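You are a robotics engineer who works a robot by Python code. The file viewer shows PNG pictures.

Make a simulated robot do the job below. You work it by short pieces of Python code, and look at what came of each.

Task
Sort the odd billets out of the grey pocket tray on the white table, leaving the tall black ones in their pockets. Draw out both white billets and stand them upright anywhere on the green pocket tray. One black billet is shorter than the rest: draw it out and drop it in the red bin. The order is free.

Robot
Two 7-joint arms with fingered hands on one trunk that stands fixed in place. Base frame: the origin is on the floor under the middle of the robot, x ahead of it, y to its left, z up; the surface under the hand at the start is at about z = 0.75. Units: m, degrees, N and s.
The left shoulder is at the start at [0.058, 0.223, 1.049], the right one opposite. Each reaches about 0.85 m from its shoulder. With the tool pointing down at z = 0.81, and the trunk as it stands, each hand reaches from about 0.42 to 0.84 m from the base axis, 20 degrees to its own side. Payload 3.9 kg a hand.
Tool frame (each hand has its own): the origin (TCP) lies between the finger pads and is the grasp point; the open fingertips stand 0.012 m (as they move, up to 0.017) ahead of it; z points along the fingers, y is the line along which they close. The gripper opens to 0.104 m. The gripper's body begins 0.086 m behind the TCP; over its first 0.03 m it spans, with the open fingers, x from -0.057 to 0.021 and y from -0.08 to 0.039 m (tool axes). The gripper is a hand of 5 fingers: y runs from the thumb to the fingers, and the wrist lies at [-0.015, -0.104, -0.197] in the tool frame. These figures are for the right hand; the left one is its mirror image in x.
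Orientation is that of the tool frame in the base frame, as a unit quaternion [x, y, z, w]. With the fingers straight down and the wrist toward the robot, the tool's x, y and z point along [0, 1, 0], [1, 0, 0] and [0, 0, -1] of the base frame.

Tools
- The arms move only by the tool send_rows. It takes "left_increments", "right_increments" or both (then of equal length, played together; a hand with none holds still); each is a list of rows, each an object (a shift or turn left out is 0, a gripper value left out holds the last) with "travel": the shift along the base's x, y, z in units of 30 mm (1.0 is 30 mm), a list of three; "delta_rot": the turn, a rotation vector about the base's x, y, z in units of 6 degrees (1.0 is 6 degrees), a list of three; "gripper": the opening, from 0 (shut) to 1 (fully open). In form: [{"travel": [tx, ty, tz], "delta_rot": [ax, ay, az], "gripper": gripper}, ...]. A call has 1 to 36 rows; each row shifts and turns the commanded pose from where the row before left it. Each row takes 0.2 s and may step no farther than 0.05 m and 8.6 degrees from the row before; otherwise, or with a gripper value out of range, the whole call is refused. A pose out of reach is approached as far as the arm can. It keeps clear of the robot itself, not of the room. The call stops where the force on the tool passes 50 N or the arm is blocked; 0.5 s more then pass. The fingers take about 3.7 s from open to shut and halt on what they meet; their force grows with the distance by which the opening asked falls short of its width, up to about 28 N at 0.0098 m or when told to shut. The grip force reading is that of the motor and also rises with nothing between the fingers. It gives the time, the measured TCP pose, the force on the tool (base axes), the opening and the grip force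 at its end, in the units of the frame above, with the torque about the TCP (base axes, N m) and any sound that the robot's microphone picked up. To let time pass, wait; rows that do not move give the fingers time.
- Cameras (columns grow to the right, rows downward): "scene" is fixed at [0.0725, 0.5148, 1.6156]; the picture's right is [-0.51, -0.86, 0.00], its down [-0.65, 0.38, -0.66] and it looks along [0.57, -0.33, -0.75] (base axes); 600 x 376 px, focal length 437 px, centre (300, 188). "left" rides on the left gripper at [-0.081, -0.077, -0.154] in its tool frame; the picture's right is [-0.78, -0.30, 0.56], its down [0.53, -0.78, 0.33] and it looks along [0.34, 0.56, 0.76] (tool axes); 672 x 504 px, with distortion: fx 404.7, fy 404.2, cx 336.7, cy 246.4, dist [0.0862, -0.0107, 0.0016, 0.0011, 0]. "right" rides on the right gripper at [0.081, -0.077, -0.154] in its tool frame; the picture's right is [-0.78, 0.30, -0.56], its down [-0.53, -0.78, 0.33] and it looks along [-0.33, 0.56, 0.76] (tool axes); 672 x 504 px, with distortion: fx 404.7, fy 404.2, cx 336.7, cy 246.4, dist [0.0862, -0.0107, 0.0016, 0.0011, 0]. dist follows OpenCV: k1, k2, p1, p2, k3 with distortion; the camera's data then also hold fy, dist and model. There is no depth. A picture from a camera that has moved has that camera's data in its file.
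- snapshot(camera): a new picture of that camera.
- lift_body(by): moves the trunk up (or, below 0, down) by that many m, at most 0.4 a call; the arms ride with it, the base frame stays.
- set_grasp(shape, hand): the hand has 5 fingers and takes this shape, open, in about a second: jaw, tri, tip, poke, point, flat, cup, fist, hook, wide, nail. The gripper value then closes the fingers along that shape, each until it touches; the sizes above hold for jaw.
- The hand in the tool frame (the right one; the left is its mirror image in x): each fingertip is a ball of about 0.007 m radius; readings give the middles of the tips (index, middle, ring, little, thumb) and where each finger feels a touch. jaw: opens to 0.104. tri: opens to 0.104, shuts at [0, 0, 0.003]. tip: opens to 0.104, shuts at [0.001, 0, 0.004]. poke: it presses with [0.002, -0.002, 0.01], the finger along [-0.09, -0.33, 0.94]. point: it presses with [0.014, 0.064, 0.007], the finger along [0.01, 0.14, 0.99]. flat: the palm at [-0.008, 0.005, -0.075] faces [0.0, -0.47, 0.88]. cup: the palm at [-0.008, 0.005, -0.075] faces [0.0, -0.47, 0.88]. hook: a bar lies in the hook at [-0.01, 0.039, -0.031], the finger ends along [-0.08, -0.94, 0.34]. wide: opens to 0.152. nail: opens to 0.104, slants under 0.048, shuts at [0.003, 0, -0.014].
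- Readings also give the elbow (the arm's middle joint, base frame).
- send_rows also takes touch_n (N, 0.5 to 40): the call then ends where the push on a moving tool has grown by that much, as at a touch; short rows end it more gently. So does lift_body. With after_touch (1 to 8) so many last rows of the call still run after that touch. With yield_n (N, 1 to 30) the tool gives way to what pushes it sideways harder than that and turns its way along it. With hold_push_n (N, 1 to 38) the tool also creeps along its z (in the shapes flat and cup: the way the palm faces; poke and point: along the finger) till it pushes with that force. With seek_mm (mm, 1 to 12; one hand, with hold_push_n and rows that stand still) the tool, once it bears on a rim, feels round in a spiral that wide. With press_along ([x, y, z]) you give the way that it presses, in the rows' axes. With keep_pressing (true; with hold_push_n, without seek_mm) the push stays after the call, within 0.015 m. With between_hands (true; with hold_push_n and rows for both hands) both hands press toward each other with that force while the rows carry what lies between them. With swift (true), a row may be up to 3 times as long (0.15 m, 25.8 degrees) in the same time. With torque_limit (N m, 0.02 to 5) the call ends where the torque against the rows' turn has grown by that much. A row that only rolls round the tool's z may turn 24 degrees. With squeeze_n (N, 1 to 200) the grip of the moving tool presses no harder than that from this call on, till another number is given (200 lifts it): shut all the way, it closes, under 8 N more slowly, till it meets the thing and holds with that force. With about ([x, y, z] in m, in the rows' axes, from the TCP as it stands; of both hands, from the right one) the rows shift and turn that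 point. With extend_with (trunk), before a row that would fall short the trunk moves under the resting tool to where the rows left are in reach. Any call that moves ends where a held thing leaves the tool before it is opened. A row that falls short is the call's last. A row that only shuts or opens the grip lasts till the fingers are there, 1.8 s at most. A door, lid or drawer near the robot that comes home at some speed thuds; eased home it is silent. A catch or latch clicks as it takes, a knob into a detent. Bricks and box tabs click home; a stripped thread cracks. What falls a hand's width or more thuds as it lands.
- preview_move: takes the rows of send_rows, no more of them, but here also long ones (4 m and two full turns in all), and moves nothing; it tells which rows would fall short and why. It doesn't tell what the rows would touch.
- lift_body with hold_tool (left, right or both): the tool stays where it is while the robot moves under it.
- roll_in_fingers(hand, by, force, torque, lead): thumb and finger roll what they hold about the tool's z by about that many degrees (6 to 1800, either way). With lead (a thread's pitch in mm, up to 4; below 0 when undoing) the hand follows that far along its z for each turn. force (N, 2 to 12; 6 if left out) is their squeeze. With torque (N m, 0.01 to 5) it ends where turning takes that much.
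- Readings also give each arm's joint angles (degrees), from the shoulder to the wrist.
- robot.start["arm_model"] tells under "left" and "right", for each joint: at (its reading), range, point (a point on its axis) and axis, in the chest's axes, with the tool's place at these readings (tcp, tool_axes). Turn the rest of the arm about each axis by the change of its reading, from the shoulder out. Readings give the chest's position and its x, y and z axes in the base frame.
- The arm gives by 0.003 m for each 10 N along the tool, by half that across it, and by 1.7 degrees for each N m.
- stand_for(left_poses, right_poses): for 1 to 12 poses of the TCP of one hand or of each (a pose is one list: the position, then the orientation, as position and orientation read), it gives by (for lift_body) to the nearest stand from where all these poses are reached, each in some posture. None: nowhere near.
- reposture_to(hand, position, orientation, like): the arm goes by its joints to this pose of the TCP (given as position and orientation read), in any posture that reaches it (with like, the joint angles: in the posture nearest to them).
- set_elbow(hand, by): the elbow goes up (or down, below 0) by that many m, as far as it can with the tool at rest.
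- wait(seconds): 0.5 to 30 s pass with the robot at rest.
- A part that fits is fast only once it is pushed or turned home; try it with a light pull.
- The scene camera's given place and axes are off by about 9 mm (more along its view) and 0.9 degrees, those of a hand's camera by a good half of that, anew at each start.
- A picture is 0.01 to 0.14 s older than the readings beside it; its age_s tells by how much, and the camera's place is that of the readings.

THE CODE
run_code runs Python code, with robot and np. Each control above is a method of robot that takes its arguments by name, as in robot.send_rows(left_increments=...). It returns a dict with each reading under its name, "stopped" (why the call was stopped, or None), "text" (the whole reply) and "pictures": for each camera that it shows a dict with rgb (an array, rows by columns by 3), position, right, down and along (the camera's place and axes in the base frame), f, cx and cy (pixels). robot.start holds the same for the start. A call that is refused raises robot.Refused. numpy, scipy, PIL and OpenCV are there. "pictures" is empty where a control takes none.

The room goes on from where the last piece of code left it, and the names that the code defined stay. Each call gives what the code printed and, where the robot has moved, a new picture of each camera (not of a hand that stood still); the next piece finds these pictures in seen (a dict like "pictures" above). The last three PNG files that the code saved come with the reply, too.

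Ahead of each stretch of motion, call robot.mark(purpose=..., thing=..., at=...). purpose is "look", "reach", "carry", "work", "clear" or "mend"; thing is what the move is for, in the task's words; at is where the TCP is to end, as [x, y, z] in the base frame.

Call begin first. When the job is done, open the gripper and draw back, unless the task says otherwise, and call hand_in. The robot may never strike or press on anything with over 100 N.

Request:
begin()

```text
The code runs in /workdir/runs/start0.
t: 0.0
left_position: [0.4101, 0.4548, 1.1239]
left_orientation: [0.707, 0.707, -0.001, -0.001]
left_wrist_force: [-0.1, 0.2, 0.5]
left_torque: [0.0, 0.02, -0.01]
left_gripper_width: 0.104
left_finger_force: 0.1
left_shape: jaw
left_fingertips: [[-0.0054, 0.0582, 0.003], [0.011, 0.0591, 0.0035], [0.0279, 0.0598, -0.0008], [0.0437, 0.0574, -0.0188], [0.0002, -0.0593, 0.0016]]
left_joint angles: [96.4, 72.5, -26.8, 98.7, 81.6, -115.4, 17.8]
left_elbow: [0.1664, 0.534, 1.063]
right_position: [0.5191, 0.0086, 1.1195]
right_orientation: [0.707, 0.708, -0.001, 0.0]
right_wrist_force: [0.0, 0.2, 0.3]
right_torque: [0.0, -0.02, -0.03]
right_gripper_width: 0.1039
right_finger_force: 0.0
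right_shape: jaw
right_fingertips: [[0.0062, 0.0572, 0.0031], [-0.0108, 0.058, 0.0035], [-0.0278, 0.0589, 0.0005], [-0.0425, 0.0571, -0.0194], [-0.0005, -0.0588, 0.0014]]
right_joint angles: [124.0, 12.6, -71.9, 84.5, -104.1, 103.6, -111.8]
right_elbow: [0.3492, -0.2764, 1.1874]
trunk travel left (down, up): [-0.174, 0.218]
chest position: [0.0205, 0.002, 1.0547]
chest axes: [[0.9855, 0.0, -0.1699], [-0.0004, 1.0, -0.002], [0.1699, 0.0021, 0.9855]]
at 0 s; pictures: scene, right, left
```

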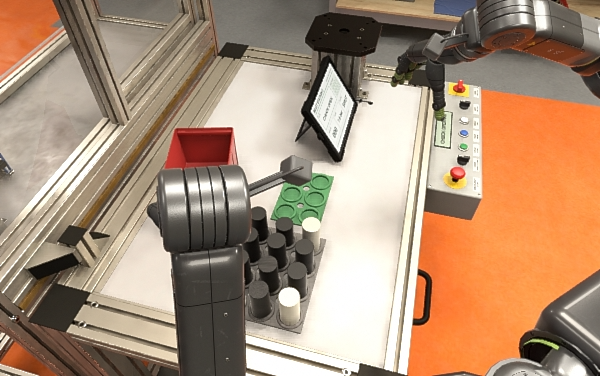

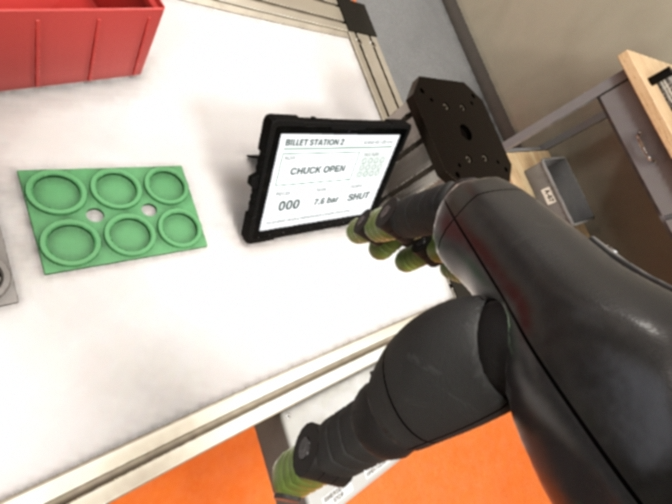

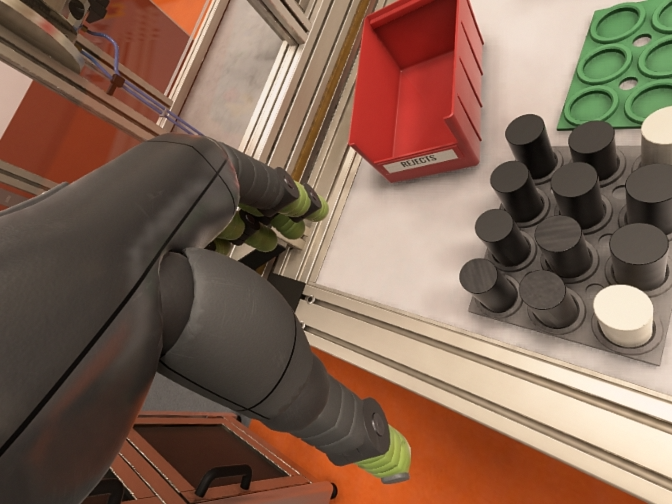

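```python
import numpy as np, cv2
from PIL import Image
S=robot.start
print(S.keys())
P0=S['pictures']
for k,v in P0.items():
    print(k,{a:(b if a!='rgb' else b.shape) for a,b in v.items()})
print(S['arm_model'])
def crop(p,box,s,name):
    im=Image.fromarray(np.asarray(p['rgb']).astype(np.uint8)).crop(box)
    im=im.resize((im.width*s,im.height*s),Image.BICUBIC); im.save(name)
crop(P0['scene'],(150,110,400,350),5,'a.png')
crop(P0['left'],(440,80,672,380),4,'b.png')
```

```text
dict_keys(['stopped', 'text', 't', 'left_position', 'left_orientation', 'left_wrist_force', 'left_torque', 'left_gripper_width', 'left_finger_force', 'left_shape', 'left_fingertips', 'left_joint angles', 'left_elbow', 'right_position', 'right_orientation', 'right_wrist_force', 'right_torque', 'right_gripper_width', 'right_finger_force', 'right_shape', 'right_fingertips', 'right_joint angles', 'right_elbow', 'trunk travel left (down, up)', 'chest position', 'chest axes', 'pictures', 'arm_model'])
scene {'position': array([0.0725, 0.5148, 1.6156]), 'right': array([-0.5066, -0.8622,  0.    ]), 'down': array([-0.6475,  0.3805, -0.6603]), 'along': array([ 0.5693, -0.3345, -0.751 ]), 'f': 437.4, 'cx': 300.0, 'cy': 188.0, 'age_s': 0.058, 'rgb': (376, 600, 3)}
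right {'position': array([0.442 , 0.0898, 1.2731]), 'right': array([ 0.2974, -0.7758,  0.5565]), 'down': array([-0.7759, -0.5361, -0.3326]), 'along': array([ 0.5564, -0.3328, -0.7613]), 'f': 404.7, 'cx': 336.7, 'cy': 246.4, 'fy': 404.2, 'dist': array([ 0.0862, -0.0107,  0.0016,  0.0011,  0.    ]), 'model': 'radial', 'age_s': 0.039, 'rgb': (504, 672, 3)}
left {'position': array([0.3322, 0.3728, 1.2783]), 'right': array([-0.2953, -0.7772, -0.5556]), 'down': array([-0.7781,  0.5331, -0.3321]), 'along': array([ 0.5543,  0.3343, -0.7622]), 'f': 404.7, 'cx': 336.7, 'cy': 246.4, 'fy': 404.2, 'dist': array([ 0.0862, -0.0107,  0.0016,  0.0011,  0.    ]), 'model': 'radial', 'age_s': 0.043, 'rgb': (504, 672, 3)}
{'left': {'at': [96.42, 72.51, -26.77, 98.68, 81.57, -115.35, 17.84], 'range': [[-66.0, 170.0], [-23.0, 147.0], [-147.0, 147.0], [2.0, 144.0], [-164.0, 164.0], [-115.0, 115.0], [-172.0, 172.0]], 'point': [[0.0381, 0.1514, 0.0007], [0.0381, 0.2209, 0.0009], [0.0674, 0.3147, 0.0044], [0.1423, 0.5307, 0.0314], [0.176, 0.5221, 0.1239], [0.2329, 0.4646, 0.3129], [0.273, 0.4648, 0.2753]], 'axis': [[0.0003, -1.0, -0.002], [-0.1135, -0.002, 0.9935], [-0.2983, -0.9538, -0.036], [0.8973, -0.2673, -0.3513], [-0.2767, 0.2794, -0.9194], [-0.2087, -0.9514, -0.2263], [-0.7292, -0.0028, 0.6843]], 'slides': [False, False, False, False, False, False, False], 'tcp': [0.3695, 0.4503, 0.1363], 'tool_axes': [[-0.001, 1.0, 0.003], [0.9854, 0.0004, 0.1705], [0.1705, 0.0032, -0.9854]]}, 'right': {'at': [123.99, 12.62, -71.91, 84.52, -104.15, 103.56, -111.76], 'range': [[-66.0, 170.0], [-23.0, 147.0], [-147.0, 147.0], [2.0, 144.0], [-164.0, 164.0], [-115.0, 115.0], [-172.0, 172.0]], 'point': [[0.0382, -0.1557, 0.0001], [0.0383, -0.2252, 0.0], [0.1177, -0.2467, 0.0537], [0.303, -0.2785, 0.1865], [0.3264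, -0.1973, 0.2378], [0.3418, -0.0119, 0.3254], [0.3818, -0.0118, 0.2877]], 'axis': [[0.0003, -1.0, -0.002], [0.5603, 0.0018, -0.8283], [0.8083, -0.2193, 0.5464], [-0.5887, -0.3047, 0.7487], [0.0749, 0.9017, 0.4258], [-0.6366, 0.3719, -0.6756], [0.7286, 0.0029, -0.6849]], 'slides': [False, False, False, False, False, False, False], 'tcp': [0.4782, 0.0038, 0.1488], 'tool_axes': [[-0.0012, 1.0, 0.0029], [0.9855, 0.0007, 0.1697], [0.1697, 0.0031, -0.9855]]}}
at 0 s; pictures: a.png, b.png
```

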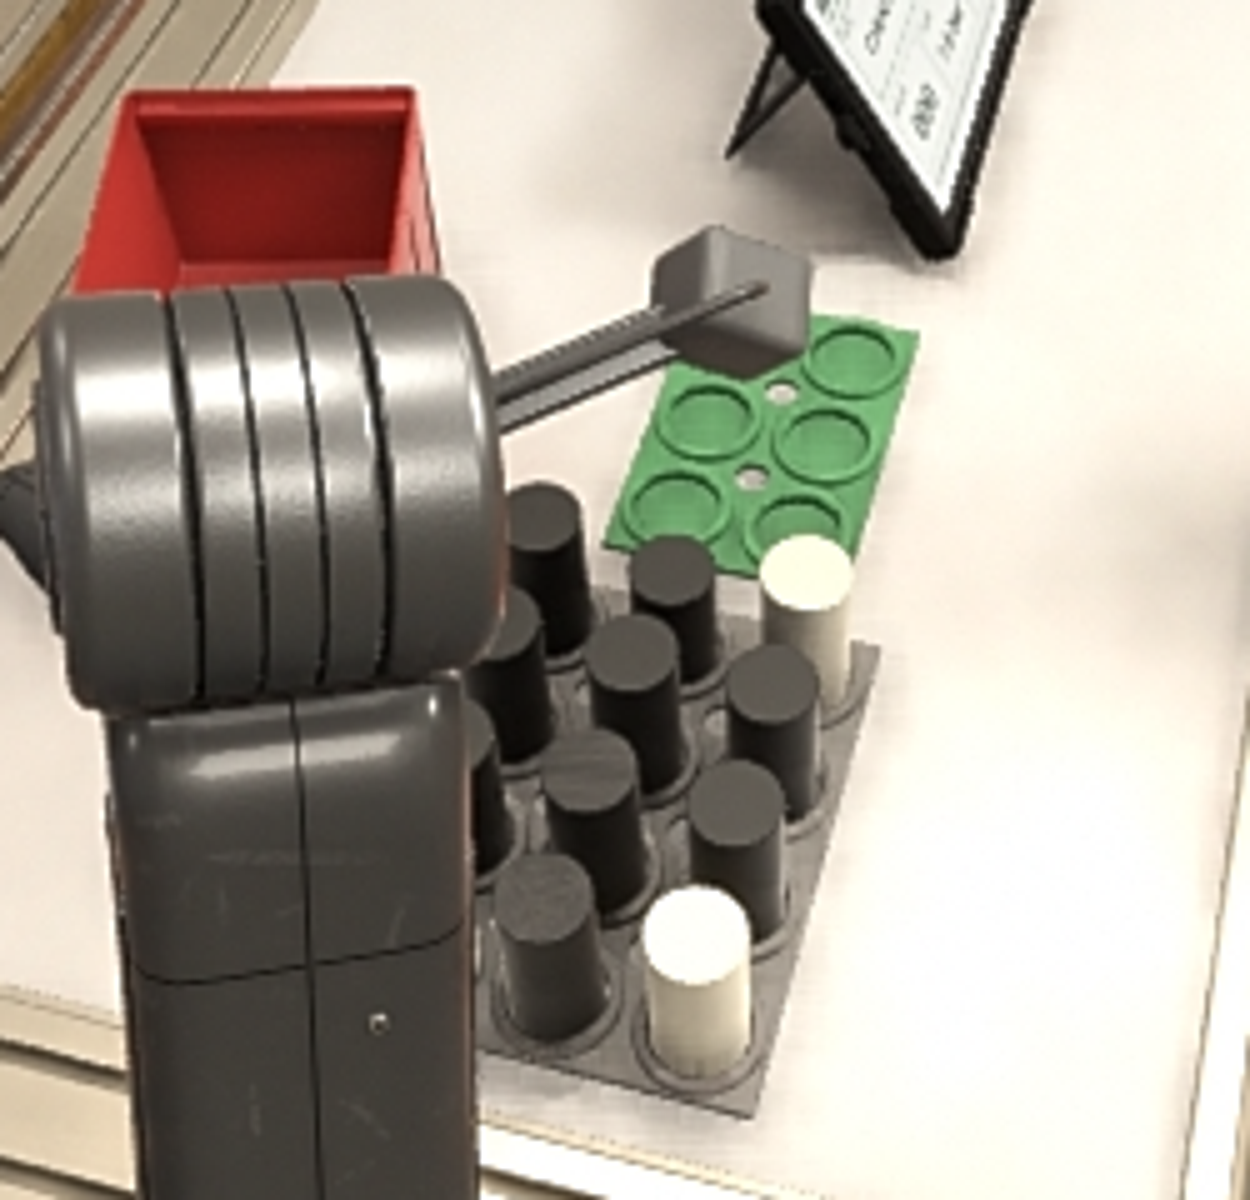

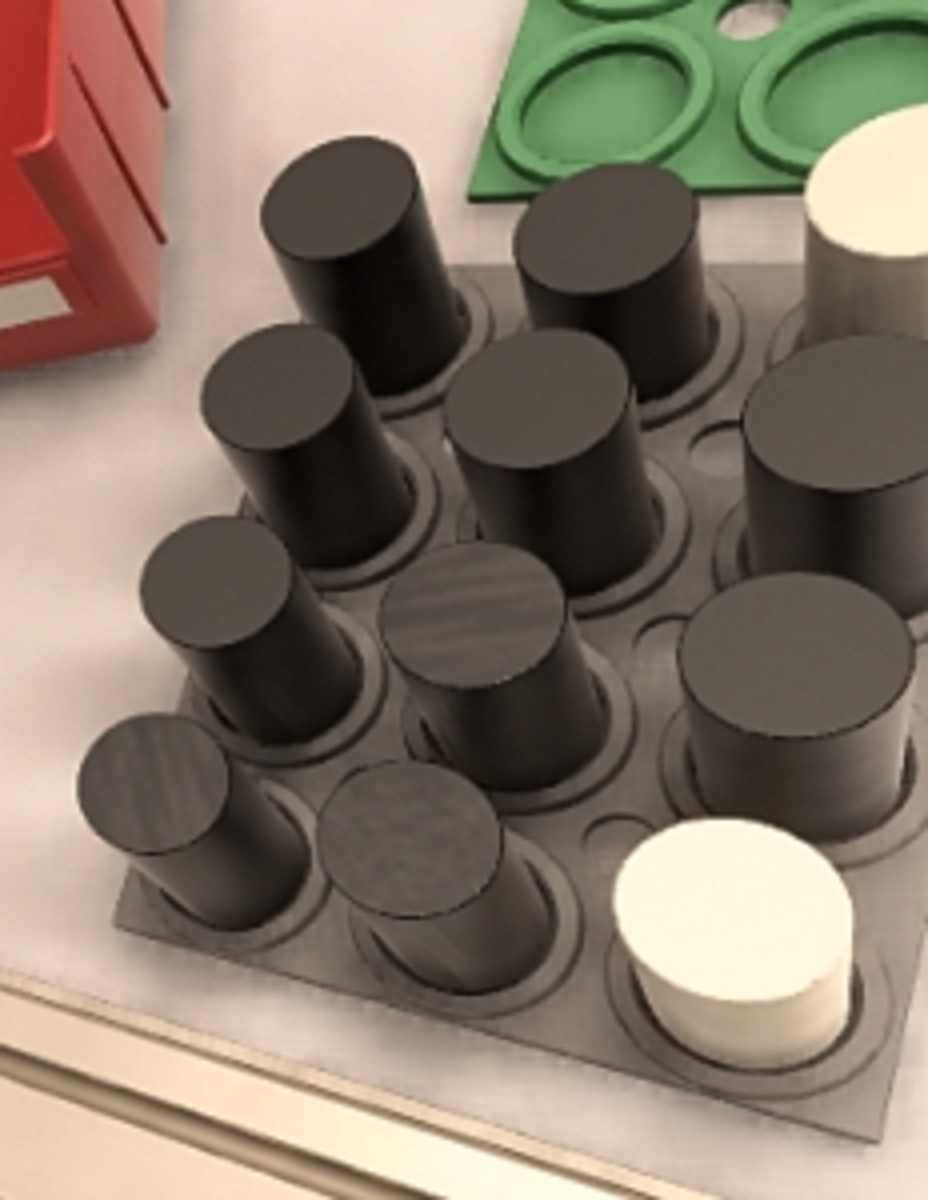

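```python
def K_(p): return np.array([[p['f'],0,p['cx']],[0,p.get('fy',p['f']),p['cy']],[0,0,1.]])
def R_(p): return np.array([p['right'],p['down'],p['along']],float)
def D_(p): return np.array(p.get('dist',np.zeros(5)),float)
def ray(p,uv):
    n=cv2.undistortPoints(np.array([[uv]],float),K_(p),D_(p))[0,0]
    d=R_(p).T@np.array([n[0],n[1],1]); return np.array(p['position'],float),d/np.linalg.norm(d)
def proj(p,X):
    X=np.atleast_2d(np.array(X,float)); c=(X-p['position'])@R_(p).T
    return cv2.projectPoints(c,np.zeros(3),np.zeros(3),K_(p),D_(p))[0][:,0]
def onz(p,uv,z):
    o,d=ray(p,uv); return o+d*(z-o[2])/d[2]
def tri(obs):
    A=np.zeros((3,3));b=np.zeros(3);rs=[]
    for p,uv in obs:
        o,d=ray(p,uv);M=np.eye(3)-np.outer(d,d);A+=M;b+=M@o;rs.append((o,M))
    X=np.linalg.solve(A,b); return X,[np.linalg.norm(M@(X-o)) for o,M in rs]
np.set_printoptions(precision=4,suppress=True)
sc={'A0':(544,515),'B0':(672,570),'C0':(806,572),'B1':(632,654),'C1':(773,685),'B2':(590,770),'C2':(736,803),'B3':(545,897),'C3':(696,934)}
lf={'A0':(340,197),'B0':(606,228),'C0':(905,178),'A1':(278,386),'B1':(537,397),'C1':(855,411),'A2':(216,581),'B2':(472,614),'C2':(795,655),'A3':(153,783),'B3':(411,838),'C3':(733,909)}
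fs=lambda q:((q[0]+.5)/5+150-.5,(q[1]+.5)/5+110-.5)
fl=lambda q:((q[0]+.5)/4+440-.5,(q[1]+.5)/4+80-.5)
for k in sc:
    print(k,*tri([(P0['scene'],fs(sc[k])),(P0['left'],fl(lf[k]))]))
print('corner',tri([(P0['scene'],fs((752,1116))),(P0['left'],fl((880,1141)))]))
print('green corner',tri([(P0['scene'],fs((604,546))),(P0['left'],fl((469,197))),(P0['right'],(17,171))]))
print('green hole',tri([(P0['scene'],fs((752,477))),(P0['left'],fl((754,17))),(P0['right'],(95,215))]))
crop(P0['right'],(0,140,240,320),5,'a.png')
crop(P0['left'],(330,0,672,200),4,'b.png')
```

```text
A0 [0.6067 0.3012 0.888 ] [np.float64(0.001843543546256765), np.float64(0.00184354354625668)]
B0 [0.5642 0.2634 0.8749] [np.float64(0.0013421564329727925), np.float64(0.0013421564329727175)]
C0 [0.5332 0.219  0.8787] [np.float64(0.00105035666802509), np.float64(0.0010503566680250623)]
B1 [0.5381 0.2964 0.8696] [np.float64(0.001734628985837445), np.float64(0.0017346289858371376)]
C1 [0.4957 0.2555 0.8717] [np.float64(0.000713776128131721), np.float64(0.0007137761281316399)]
B2 [0.4996 0.3361 0.8665] [np.float64(0.0018786118984959821), np.float64(0.0018786118984959104)]
C2 [0.456  0.2949 0.8708] [np.float64(0.0015583525470259656), np.float64(0.0015583525470259957)]
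B3 [0.4608 0.3757 0.8624] [np.float64(0.0021936293331886055), np.float64(0.0021936293331884576)]
C3 [0.4178 0.3339 0.8647] [np.float64(0.0021196531103930202), np.float64(0.0021196531103932228)]
corner (array([0.3783, 0.333 , 0.7782]), [np.float64(0.0018899994839849461), np.float64(0.001889999483985043)])
green corner (array([0.6597, 0.2504, 0.768 ]), [np.float64(0.004805917286796865), np.float64(0.002198657060817093), np.float64(0.0059191766866696915)])
green hole (array([0.6577, 0.1683, 0.7706]), [np.float64(0.005589880727811092), np.float64(0.0026921629264204487), np.float64(0.006021241492281315)])
at 0 s; pictures: a.png, b.png
```

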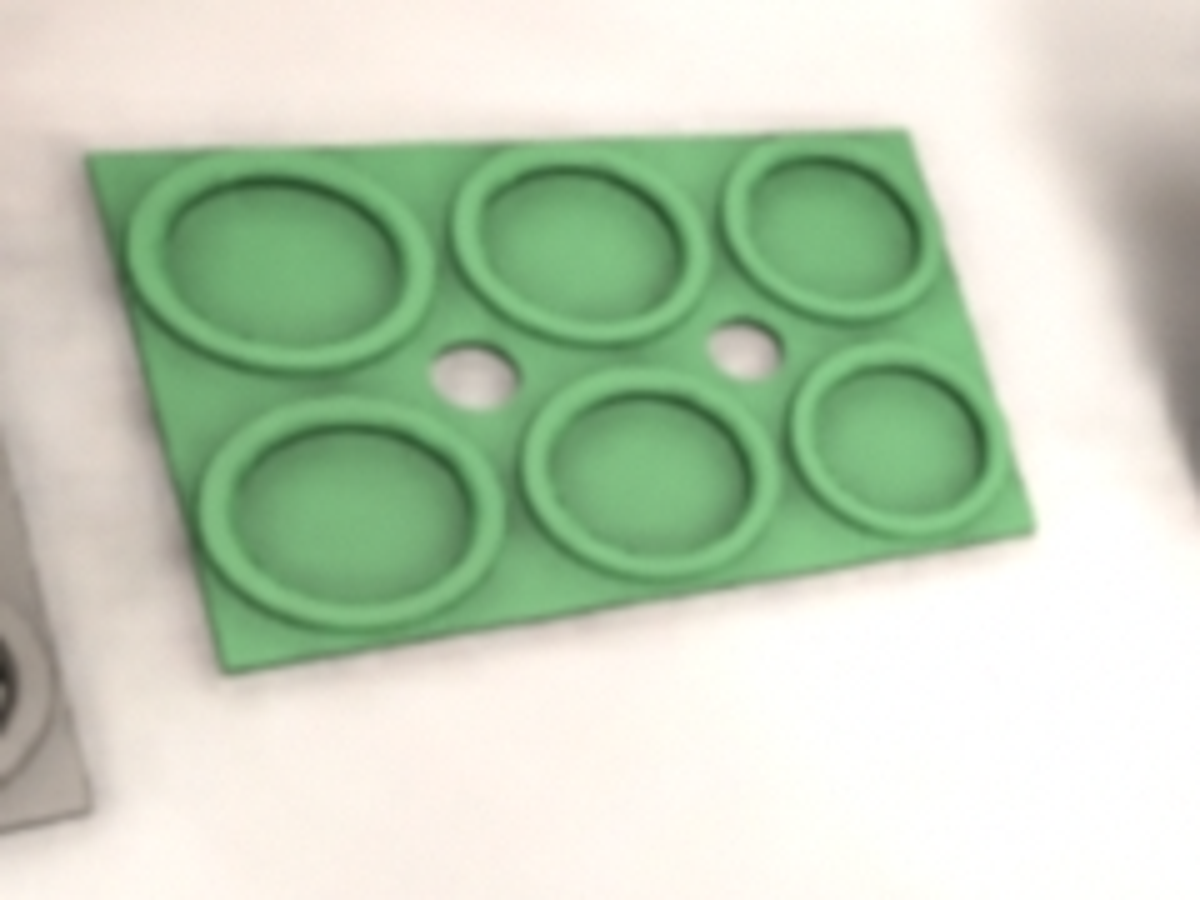

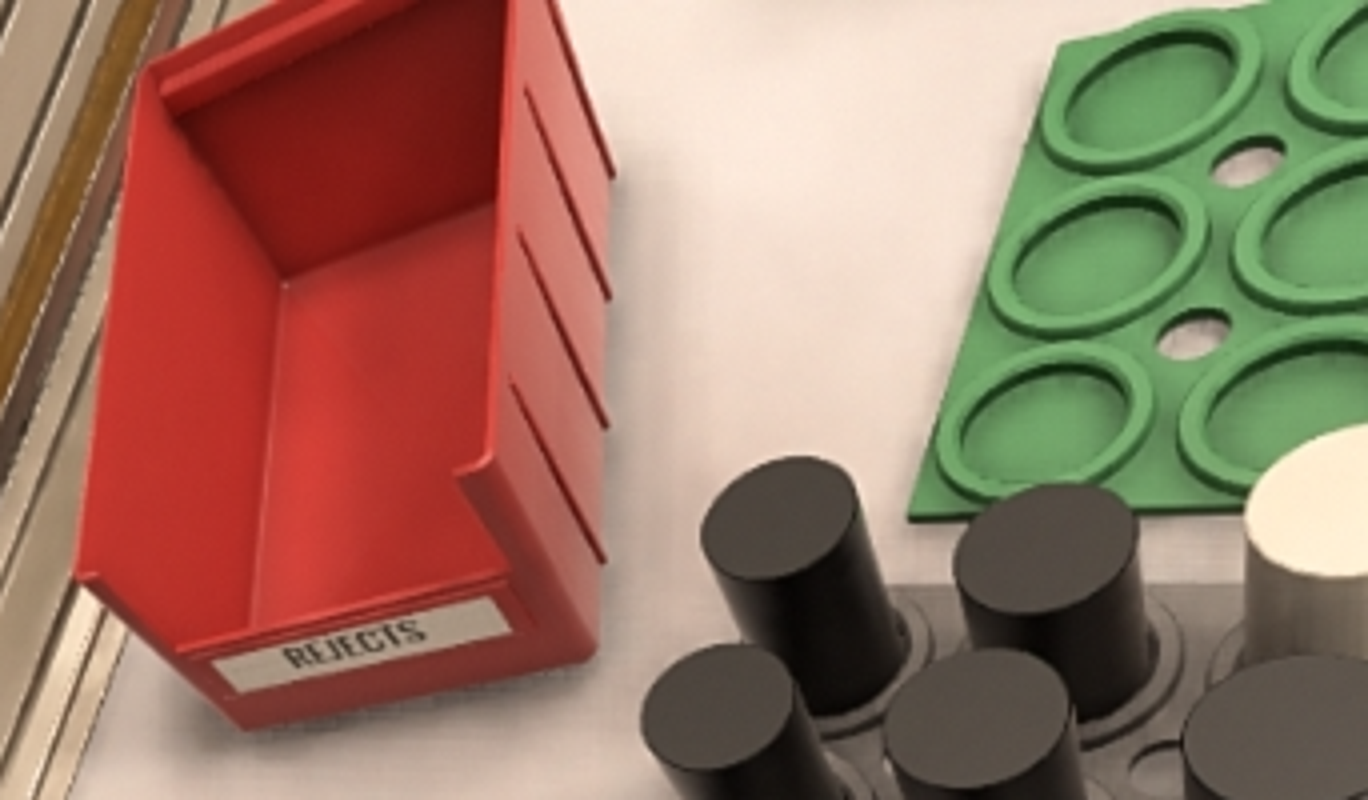

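```python
crop(P0['scene'],(150,0,450,190),5,'a.png')
crop(P0['right'],(0,0,520,260),3,'b.png')
crop(P0['scene'],(0,0,600,376),2,'c.png')
```

```text
at 0 s; pictures: a.png, b.png, c.png
```

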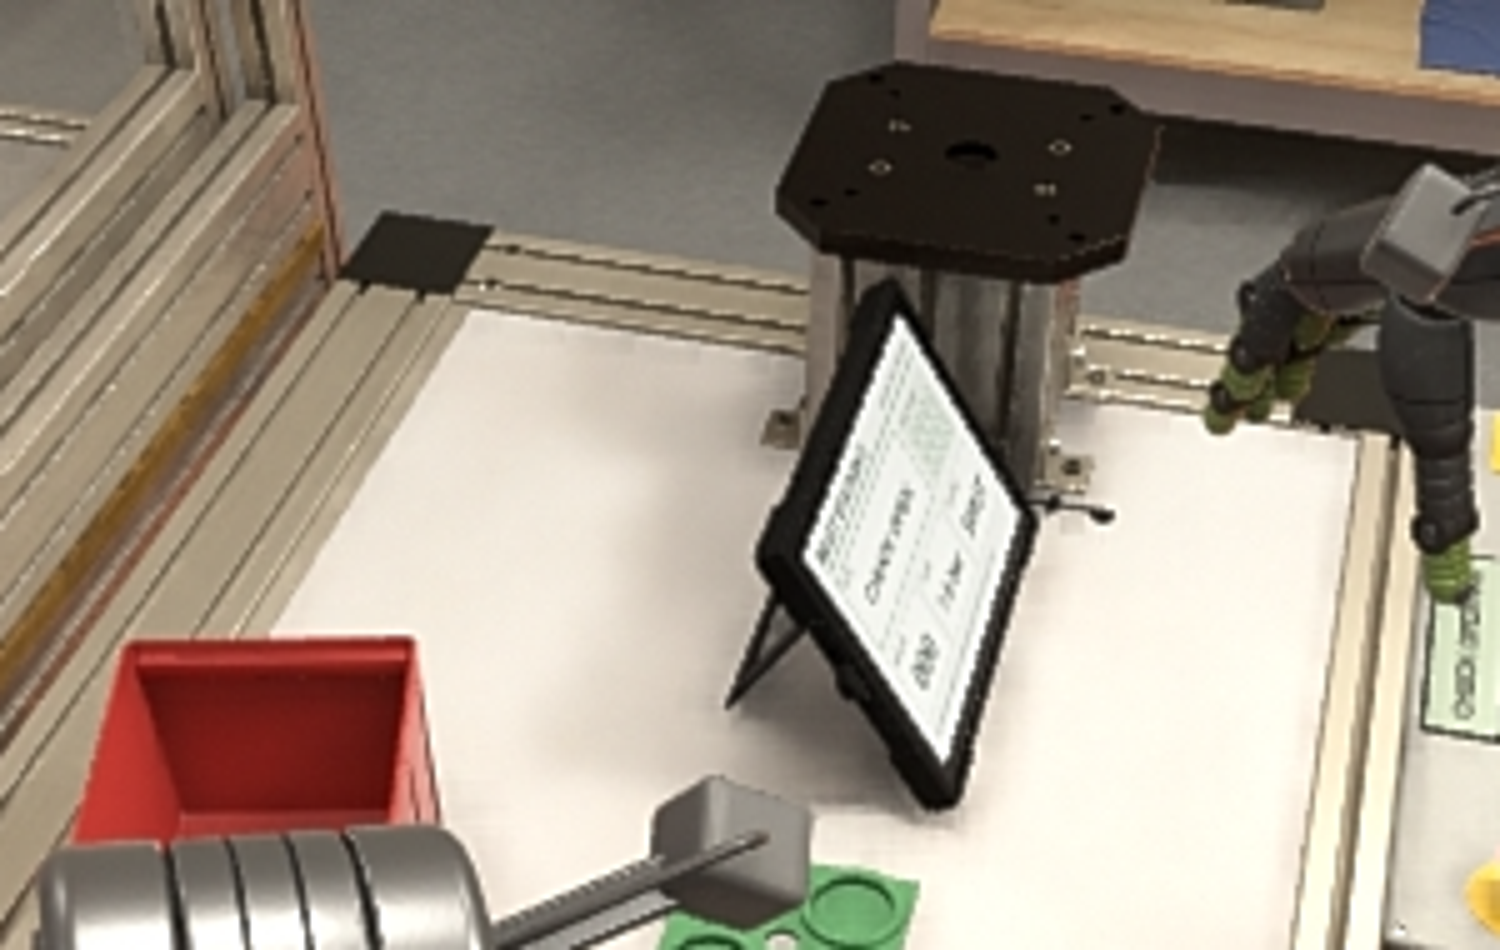

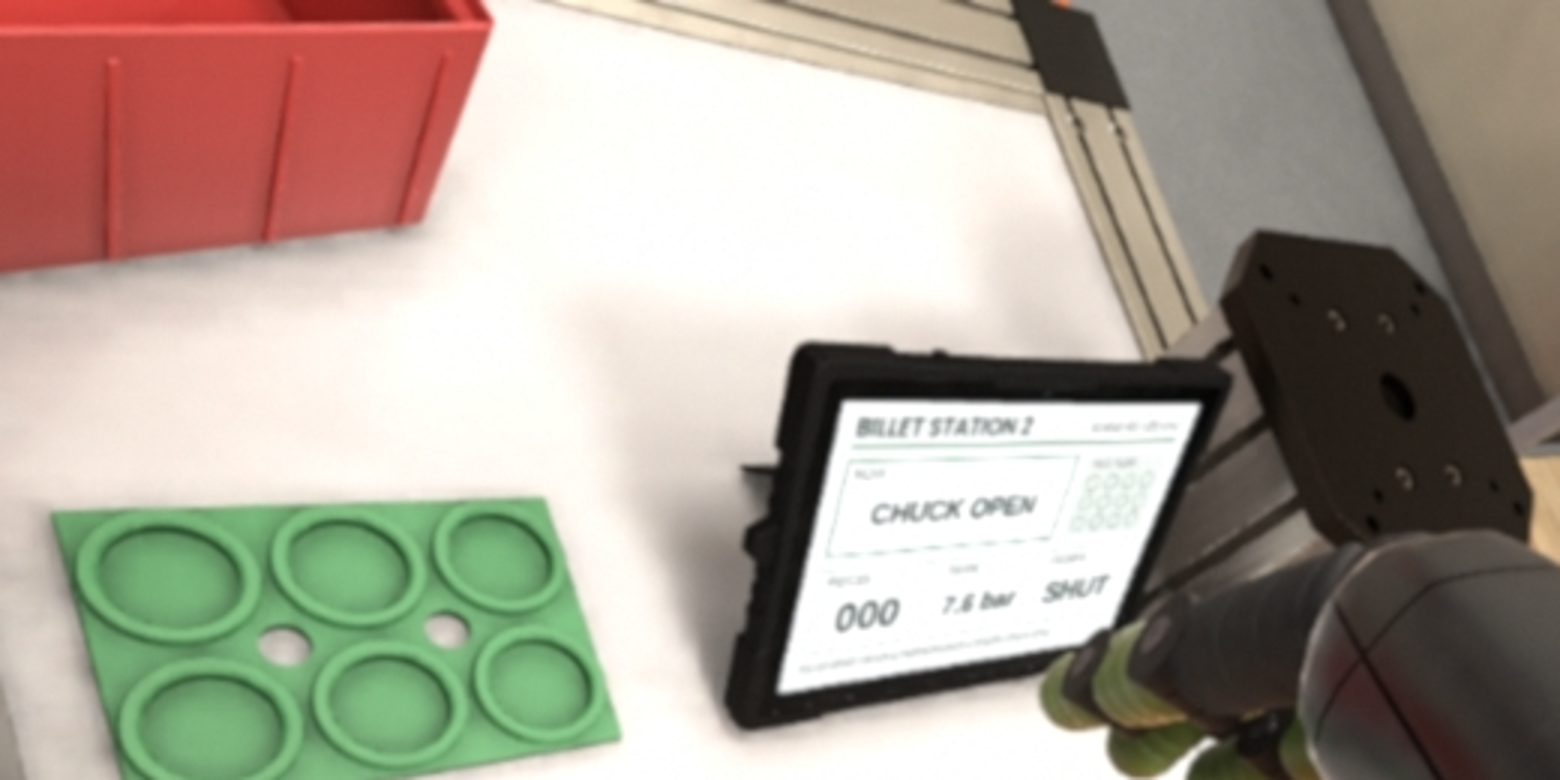

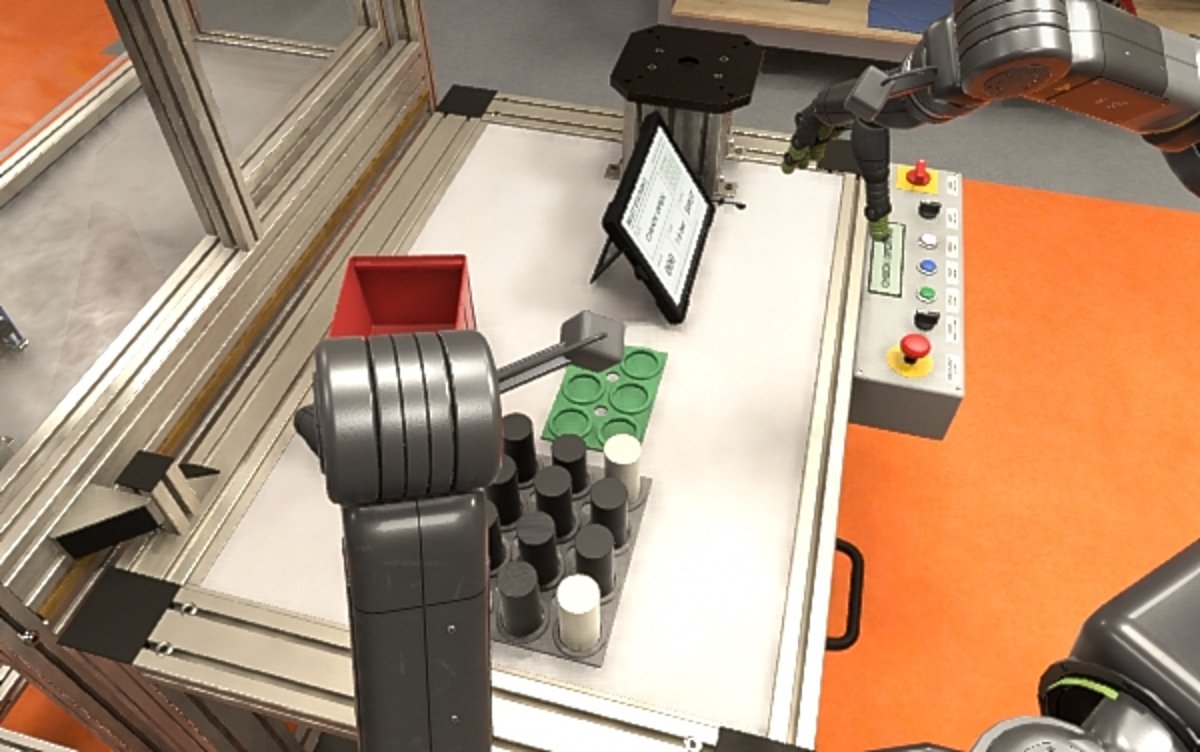

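```python
from scipy.optimize import least_squares
from scipy.spatial.transform import Rotation as Rot
def cv(q,ox,oy,s): return ((q[0]+.5)/s+ox-.5,(q[1]+.5)/s+oy-.5)
IM={'s0':('scene',P0['scene']),'l0':('left',P0['left']),'r0':('right',P0['right'])}
OBS=[]
def add(im,ox,oy,s,d):
    for k,q in d.items(): OBS.append((im,k,cv(q,ox,oy,s)))
add('s0',150,110,5,sc); add('l0',440,80,4,{k:v for k,v in lf.items() if k not in('C0','C1')})
add('s0',150,110,5,{'G1':(604,546),'G3':(919,331),'H1':(752,477),'H2':(783,392),'T1':(752,1116),'T2':(880,648),'p00':(676,510),'p01':(708,421),'p11':(824,443),'p12':(851,359),'R1':(124,91),'R2':(414,88)})
add('l0',330,0,4,{'G1':(908,517),'G2':(1059,44),'H1':(1194,334),'H2':(1248,161),'p00':(1045,420),'p01':(1098,255),'p02':(1151,90),'R1':(141,68),'R3':(77,575),'R4':(494,465)})
add('l0',440,80,4,{'T1':(880,1141),'T4':(114,924)})
add('r0',0,140,5,{'G1':(85,156),'G2':(907,129),'G3':(1036,530),'G4':(225,670),'H1':(476,375),'H2':(745,349),'T2':(92,810),'p00':(281,260),'p01':(580,243),'p02':(832,228),'p10':(352,511),'p11':(650,470),'p12':(898,437)})
add('s0',150,0,5,{'S1':(804,555),'S2':(900,316),'S3':(1021,519),'S4':(943,766),'K1':(452,295),'K2':(494,226),'K3':(383,211),'M0':(971,153),'M1':(880,167),'M2':(899,126),'M3':(1060,147),'M4':(1045,189)})
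add('r0',0,0,3,{'S1':(842,401),'S2':(1203,403),'S4':(777,694),'K1':(1046,93),'K2':(1130,108),'K3':(1092,12),'M0':(1398,396),'M1':(1336,321),'M2':(1385,323),'M3':(1452,475),'M4':(1404,478),'R2':(493,22)})
def corr(p,c):
    q=dict(p); R=R_(p)
    q['position']=np.array(p['position'])+R.T@c[:3]
    R2=Rot.from_rotvec(c[3:]).as_matrix()@R
    q['right'],q['down'],q['along']=R2
    return q
groups={'gz':['G1','G2','G3','G4','H1','H2','T1','T2','T4'],'pz':['p00','p01','p02','p10','p11','p12'],'bz':[k for k in lf if k not in('B0','C0','C3')],'wz':['C0','C3'],'kz':['K1','K2','K3'],'mz':['M0','M1','M2','M3','M4'],'rz':['R1','R2','R3','R4']}
def BA(extra=None):
    names=sorted({k for _,k,_ in OBS}); X0=[]
    for n in names:
        o=[(IM[i][1],uv) for i,k,uv in OBS if k==n]
        X0.append(tri(o)[0] if len(o)>1 else onz(*o[0],0.8))
    cams=['scene','left','right']
    def un(x): return {c:x[6*i:6*i+6] for i,c in enumerate(cams)},dict(zip(names,x[18:].reshape(-1,3)))
    def res(x):
        C,X=un(x); r=[]
        for i,(c,p) in IM.items():
            o=[(k,uv) for j,k,uv in OBS if j==i]
            if o: r+=list(((proj(corr(p,C[c]),[X[k] for k,_ in o])-np.array([uv for _,uv in o]))/0.5).ravel())
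        for c in cams:
            s=1 if c=='scene' else .55
            r+=list(C[c][:3]/(np.array([.005,.005,.008])*s))+list(C[c][3:]/(np.radians(.55)*s))
        for g in groups.values():
            z=np.array([X[k][2] for k in g if k in X]); r+=list((z-z.mean())/0.0004)
        if extra: r+=list(extra(C,X))
        return np.array(r)
    s=least_squares(res,np.r_[np.zeros(18),np.ravel(X0)],loss='soft_l1',x_scale=0.01)
    return un(s.x)+(s,)
C,X,s=BA()
print(s.cost,len(s.fun),np.abs(s.fun).max())
for c in C: print(c,C[c][:3],np.degrees(C[c][3:]))
for k in X: print(k,X[k])
```

```text
13.029951479472581 216 1.7526285641686172
scene [ 0.0075 -0.0003  0.0035] [0.4988 0.3629 0.1148]
left [0.0004 0.0031 0.0033] [-0.1633 -0.0999 -0.2186]
right [ 0.0017 -0.0026 -0.0018] [-0.1143 -0.2218 -0.0174]
A0 [0.6286 0.2949 0.8481]
A1 [0.5877 0.3365 0.8481]
A2 [0.5464 0.3781 0.8481]
A3 [0.5051 0.4197 0.8481]
B0 [0.5882 0.251  0.8254]
B1 [0.5445 0.2932 0.8481]
B2 [0.5032 0.3349 0.8481]
B3 [0.4617 0.3758 0.8481]
C0 [0.543  0.2094 0.8487]
C1 [0.5007 0.2507 0.8481]
C2 [0.46   0.2915 0.8481]
C3 [0.4183 0.3328 0.8487]
G1 [0.6633 0.2515 0.7576]
G2 [0.7877 0.1285 0.7575]
G3 [0.7023 0.0422 0.7576]
G4 [0.5785 0.1658 0.7576]
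H1 [0.6625 0.1677 0.7576]
H2 [0.7039 0.1261 0.7577]
K1 [1.3224 0.0224 0.7631]
K2 [ 1.3877 -0.039   0.7632]
K3 [1.4476 0.0215 0.7632]
M0 [ 1.0519 -0.2093  0.9335]
M1 [ 1.065  -0.155   0.9334]
M2 [ 1.0995 -0.1889  0.9335]
M3 [ 1.0301 -0.2594  0.9335]
M4 [ 0.996  -0.2248  0.9334]
R1 [0.9563 0.3629 0.8769]
R2 [0.8843 0.2361 0.8769]
R3 [0.7573 0.4737 0.8769]
R4 [0.6824 0.3462 0.8769]
S1 [0.8085 0.0515 0.9068]
S2 [ 0.9649 -0.1056  0.9076]
S3 [ 1.0618 -0.2868  0.6235]
S4 [ 0.7555 -0.0066  0.7756]
T1 [0.3781 0.332  0.7576]
T2 [0.5437 0.1666 0.7576]
T4 [0.5077 0.4621 0.7576]
p00 [0.6617 0.2105 0.7629]
p01 [0.7031 0.169  0.7628]
p02 [0.7447 0.1274 0.7627]
p10 [0.6188 0.1673 0.7628]
p11 [0.6608 0.126  0.7627]
p12 [0.7021 0.0846 0.7627]
at 0 s; pictures: none, as the robot has not moved
```

```python
def ortho(p,z,x0,x1,y0,y1,res=0.00025):
    xs=np.arange(x1,x0,-res); ys=np.arange(y1,y0,-res)
    Y,Xg=np.meshgrid(ys,xs); pts=np.c_[Xg.ravel(),Y.ravel(),np.full(Xg.size,z)]
    c=(pts-p['position'])@R_(p).T; n=c[:,:2]/c[:,2:]; k1,k2,p1,p2,k3=D_(p)
    r2=(n**2).sum(1); f=1+k1*r2+k2*r2**2
    u=n[:,0]*f+2*p1*n[:,0]*n[:,1]+p2*(r2+2*n[:,0]**2); v=n[:,1]*f+p1*(r2+2*n[:,1]**2)+2*p2*n[:,0]*n[:,1]
    K=K_(p); u=(u*K[0,0]+K[0,2]).reshape(Xg.shape).astype(np.float32); v=(v*K[1,1]+K[1,2]).reshape(Xg.shape).astype(np.float32)
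    return cv2.remap(np.asarray(p['rgb']).astype(np.uint8),u,v,cv2.INTER_CUBIC)
L0=corr(P0['left'],C['left']);R0=corr(P0['right'],C['right']);S0=corr(P0['scene'],C['scene'])
Image.fromarray(ortho(L0,0.8481,0.38,0.68,0.17,0.47)).save('a.png')
Image.fromarray(ortho(R0,0.7628,0.56,0.80,0.03,0.27,0.0002)).save('b.png')
Image.fromarray(ortho(L0,0.7628,0.37,0.67,0.17,0.47)).save('c.png')
```

```text
at 0 s; pictures: a.png, b.png, c.png
```

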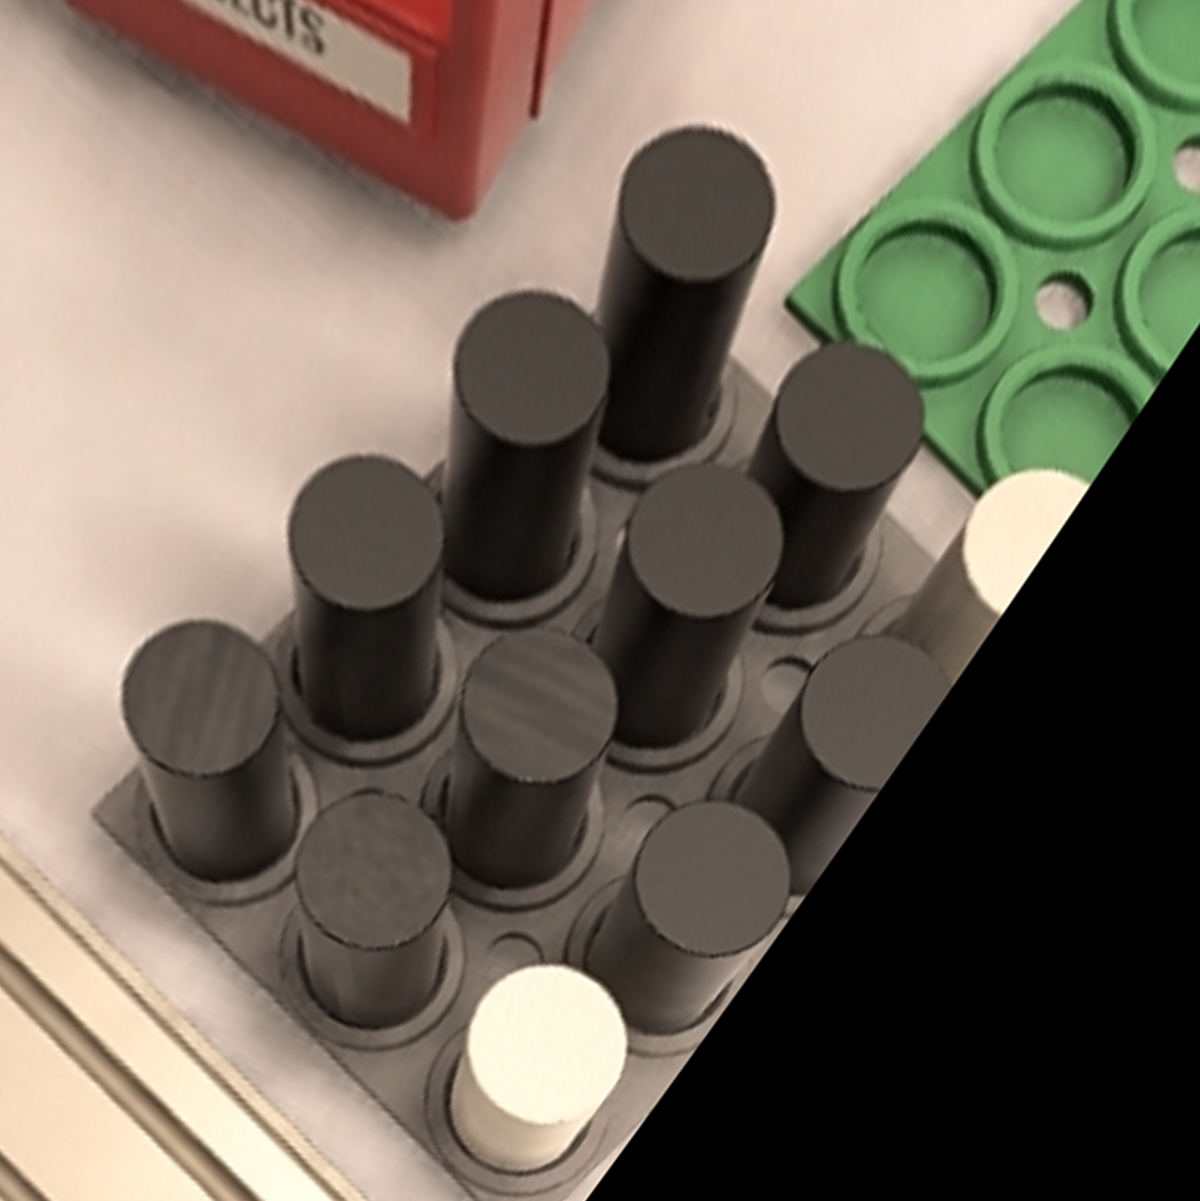

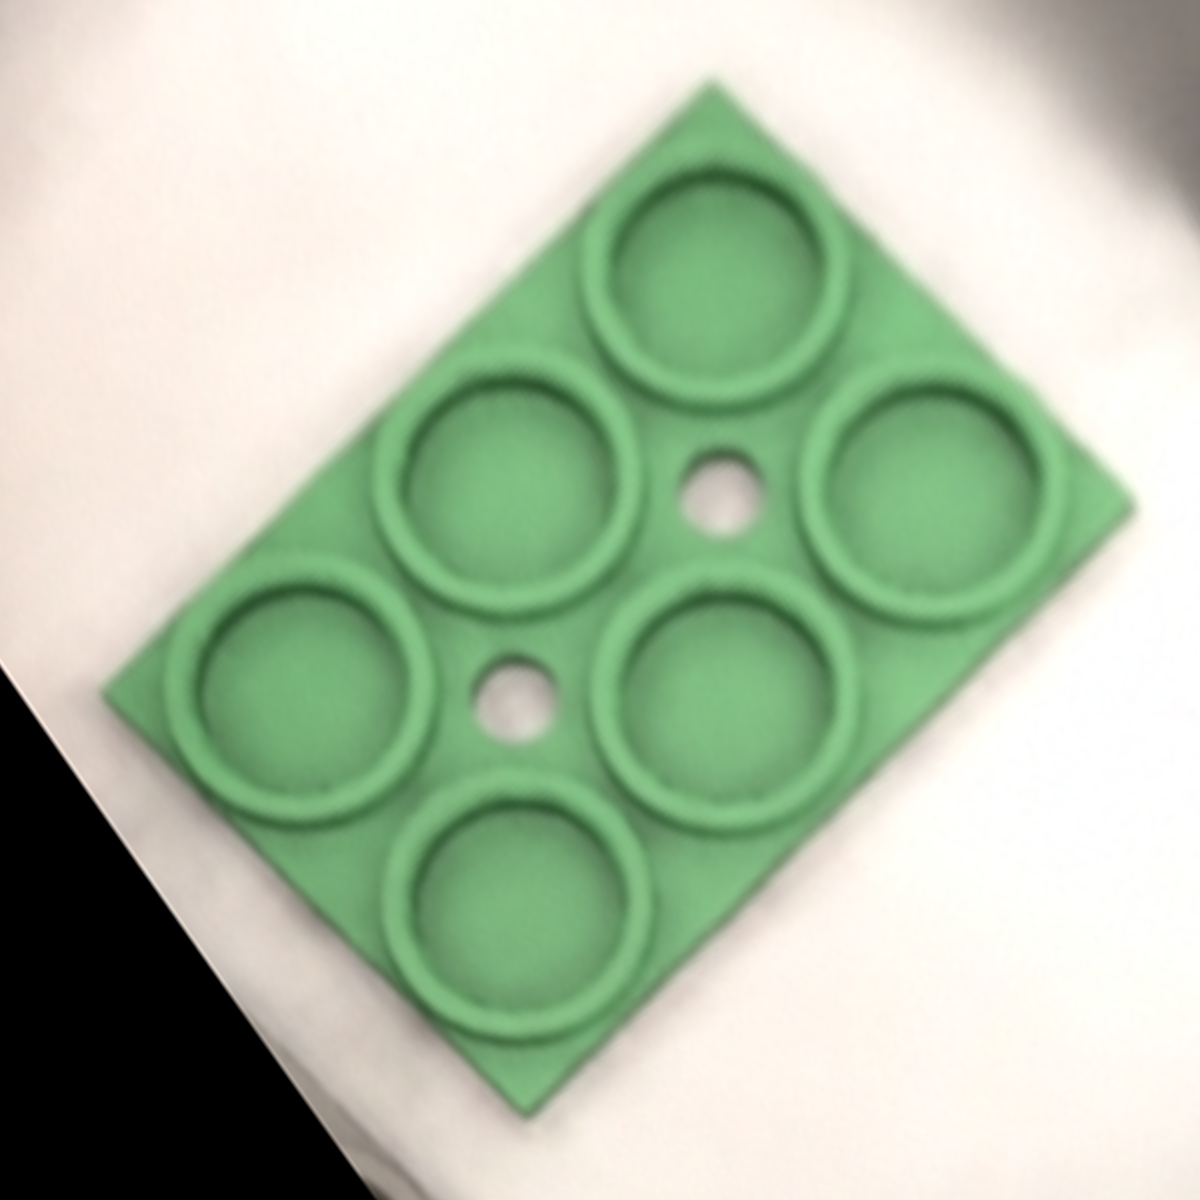

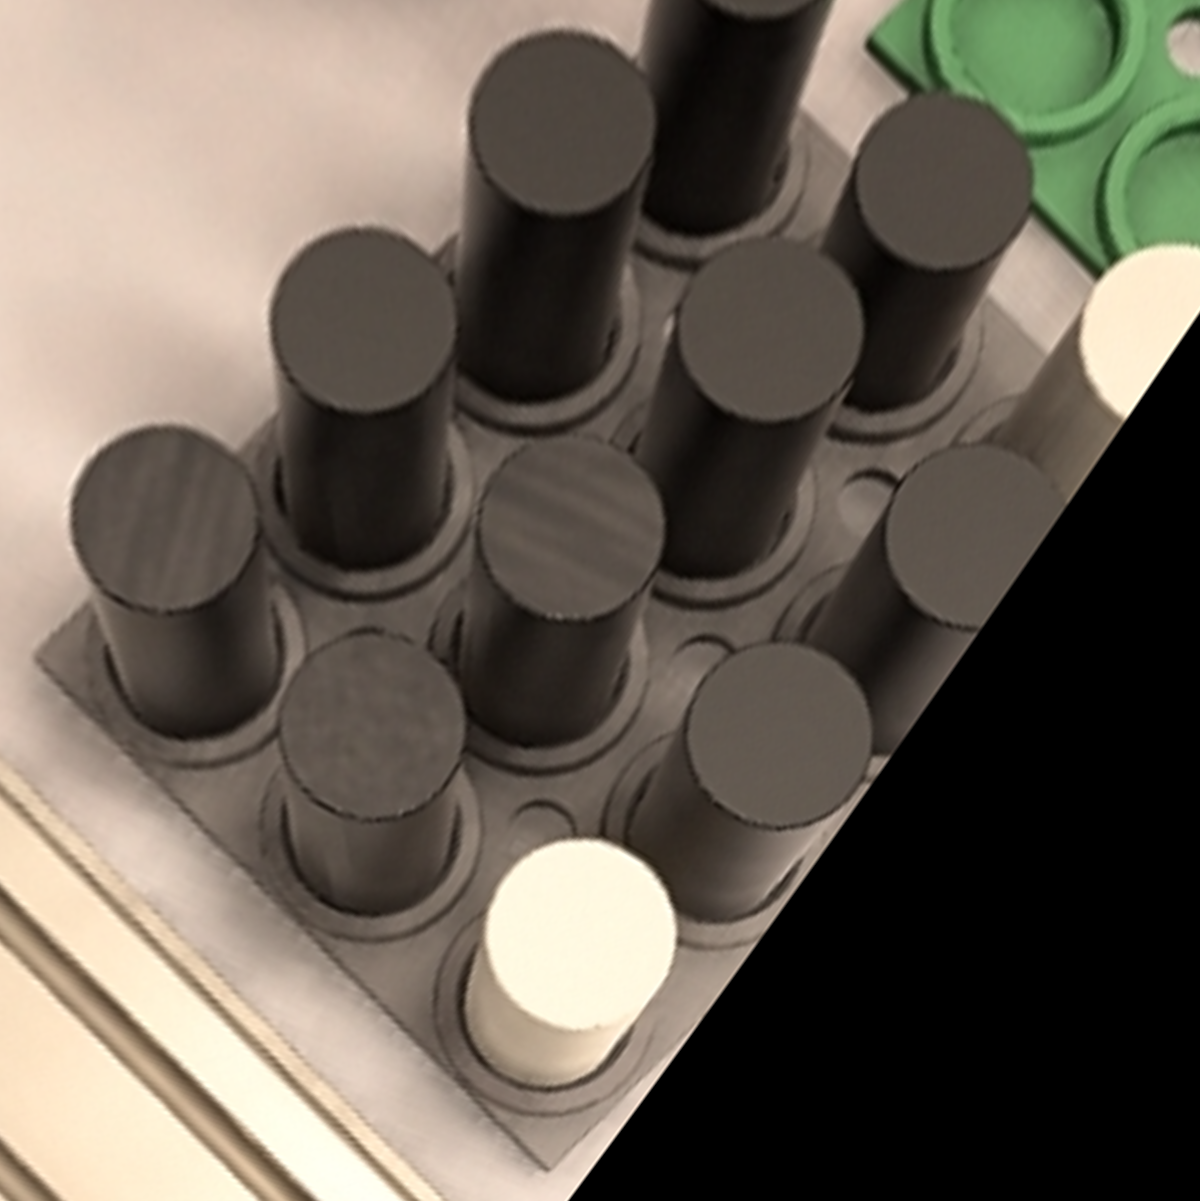

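```python
def Rth(th):
    t=np.radians(th); y=np.array([np.cos(t),np.sin(t),0]); z=np.array([0,0,-1.]); return Rot.from_matrix(np.c_[np.cross(y,z),y,z])
ST=dict(S)
def pose(): return np.array(ST['left_position'],float),Rot.from_quat(ST['left_orientation'])
def longrows(seq):
    p,r=pose(); rows=[]
    for q,th in seq:
        q=np.array(q,float); r2=Rth(th)
        rows.append({'travel':list((q-p)/.03),'delta_rot':list(np.degrees((r2*r.inv()).as_rotvec())/6)}); p,r=q,r2
    return rows
seq=[((.416,.333,.90),-90),((.416,.333,.832),-90),((.416,.333,.95),-90),((.70,.169,.95),-90),((.70,.169,.832),-90),((.70,.169,.89),-90),((.541,.209,.89),-90),((.541,.209,.832),-90),((.617,.167,.86),-90),((.585,.251,.81),-90),((.585,.251,.96),-90),((.78,.375,.96),-40),((.78,.375,.84),-40)]
r=robot.preview_move(left_increments=longrows(seq)); print(r['text'])
print(robot.stand_for(left_poses=[list(q)+list(Rth(t).as_quat()) for q,t in seq[1:]]))
```

```text
left hand would fall short: row 4, 5, 6, 12, 13 (row 4: the arm is stretched; short by 0.042 m and 0.0 degrees; no clear posture reaches the last pose from here; with extend_with the robot looks for a place from which the rows are in reach)
left fingertips at the last pose, as now bent (base frame): [[0.819, 0.332, 0.839], [0.831, 0.344, 0.838], [0.842, 0.357, 0.842], [0.85, 0.37, 0.861], [0.733, 0.412, 0.839]]
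{'stopped': None, 'text': 'by: None', 'by': None, 'pictures': {}}
at 0 s; pictures: scene
```

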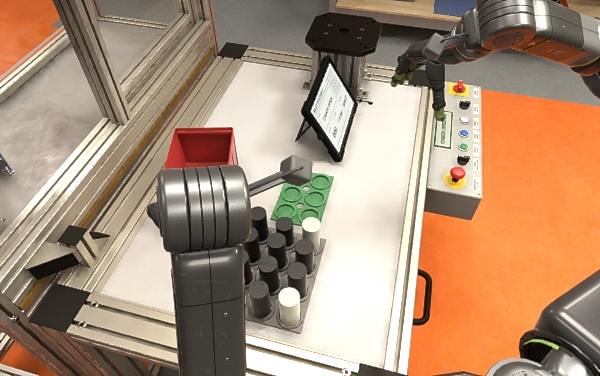

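```python
robot.mark(purpose="reach",thing="white billet",at=[0.416,0.333,0.832])
r=robot.set_grasp(shape='tri',hand='left'); print(r['text']); ST.update(r)
```

```text
t: 0.9
left_position: [0.41, 0.455, 1.1239]
left_orientation: [0.707, 0.707, -0.001, -0.001]
left_wrist_force: [0.1, -1.2, 0.2]
left_torque: [-0.02, -0.02, 0.01]
left_gripper_width: 0.1018
left_finger_force: 0.0
left_shape: tri
left_fingertips: [[-0.0093, 0.0575, 0.0027], [0.0097, 0.0594, 0.0037], [0.0248, -0.0074, -0.0534], [0.0364, -0.008, -0.0547], [0.0002, -0.0593, 0.0016]]
left_joint angles: [96.4, 72.5, -26.7, 98.6, 81.6, -115.4, 17.8]
left_elbow: [0.1664, 0.534, 1.063]
right_position: [0.5194, 0.0084, 1.119]
right_orientation: [0.707, 0.708, -0.001, 0.0]
right_wrist_force: [-0.2, 0.3, 0.6]
right_torque: [-0.02, -0.03, 0.02]
right_gripper_width: 0.1039
right_finger_force: 0.0
right_shape: jaw
right_fingertips: [[0.0062, 0.0572, 0.0031], [-0.0108, 0.058, 0.0035], [-0.0278, 0.0589, 0.0005], [-0.0425, 0.0571, -0.0194], [-0.0005, -0.0588, 0.0014]]
right_joint angles: [124.0, 12.6, -71.9, 84.5, -104.1, 103.6, -111.9]
right_elbow: [0.3492, -0.2764, 1.1874]
trunk travel left (down, up): [-0.174, 0.218]
chest position: [0.0205, 0.002, 1.0547]
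chest axes: [[0.9855, -0.0004, -0.1698], [0.0001, 1.0, -0.002], [0.1698, 0.002, 0.9855]]
at 1 s; pictures: scene
```

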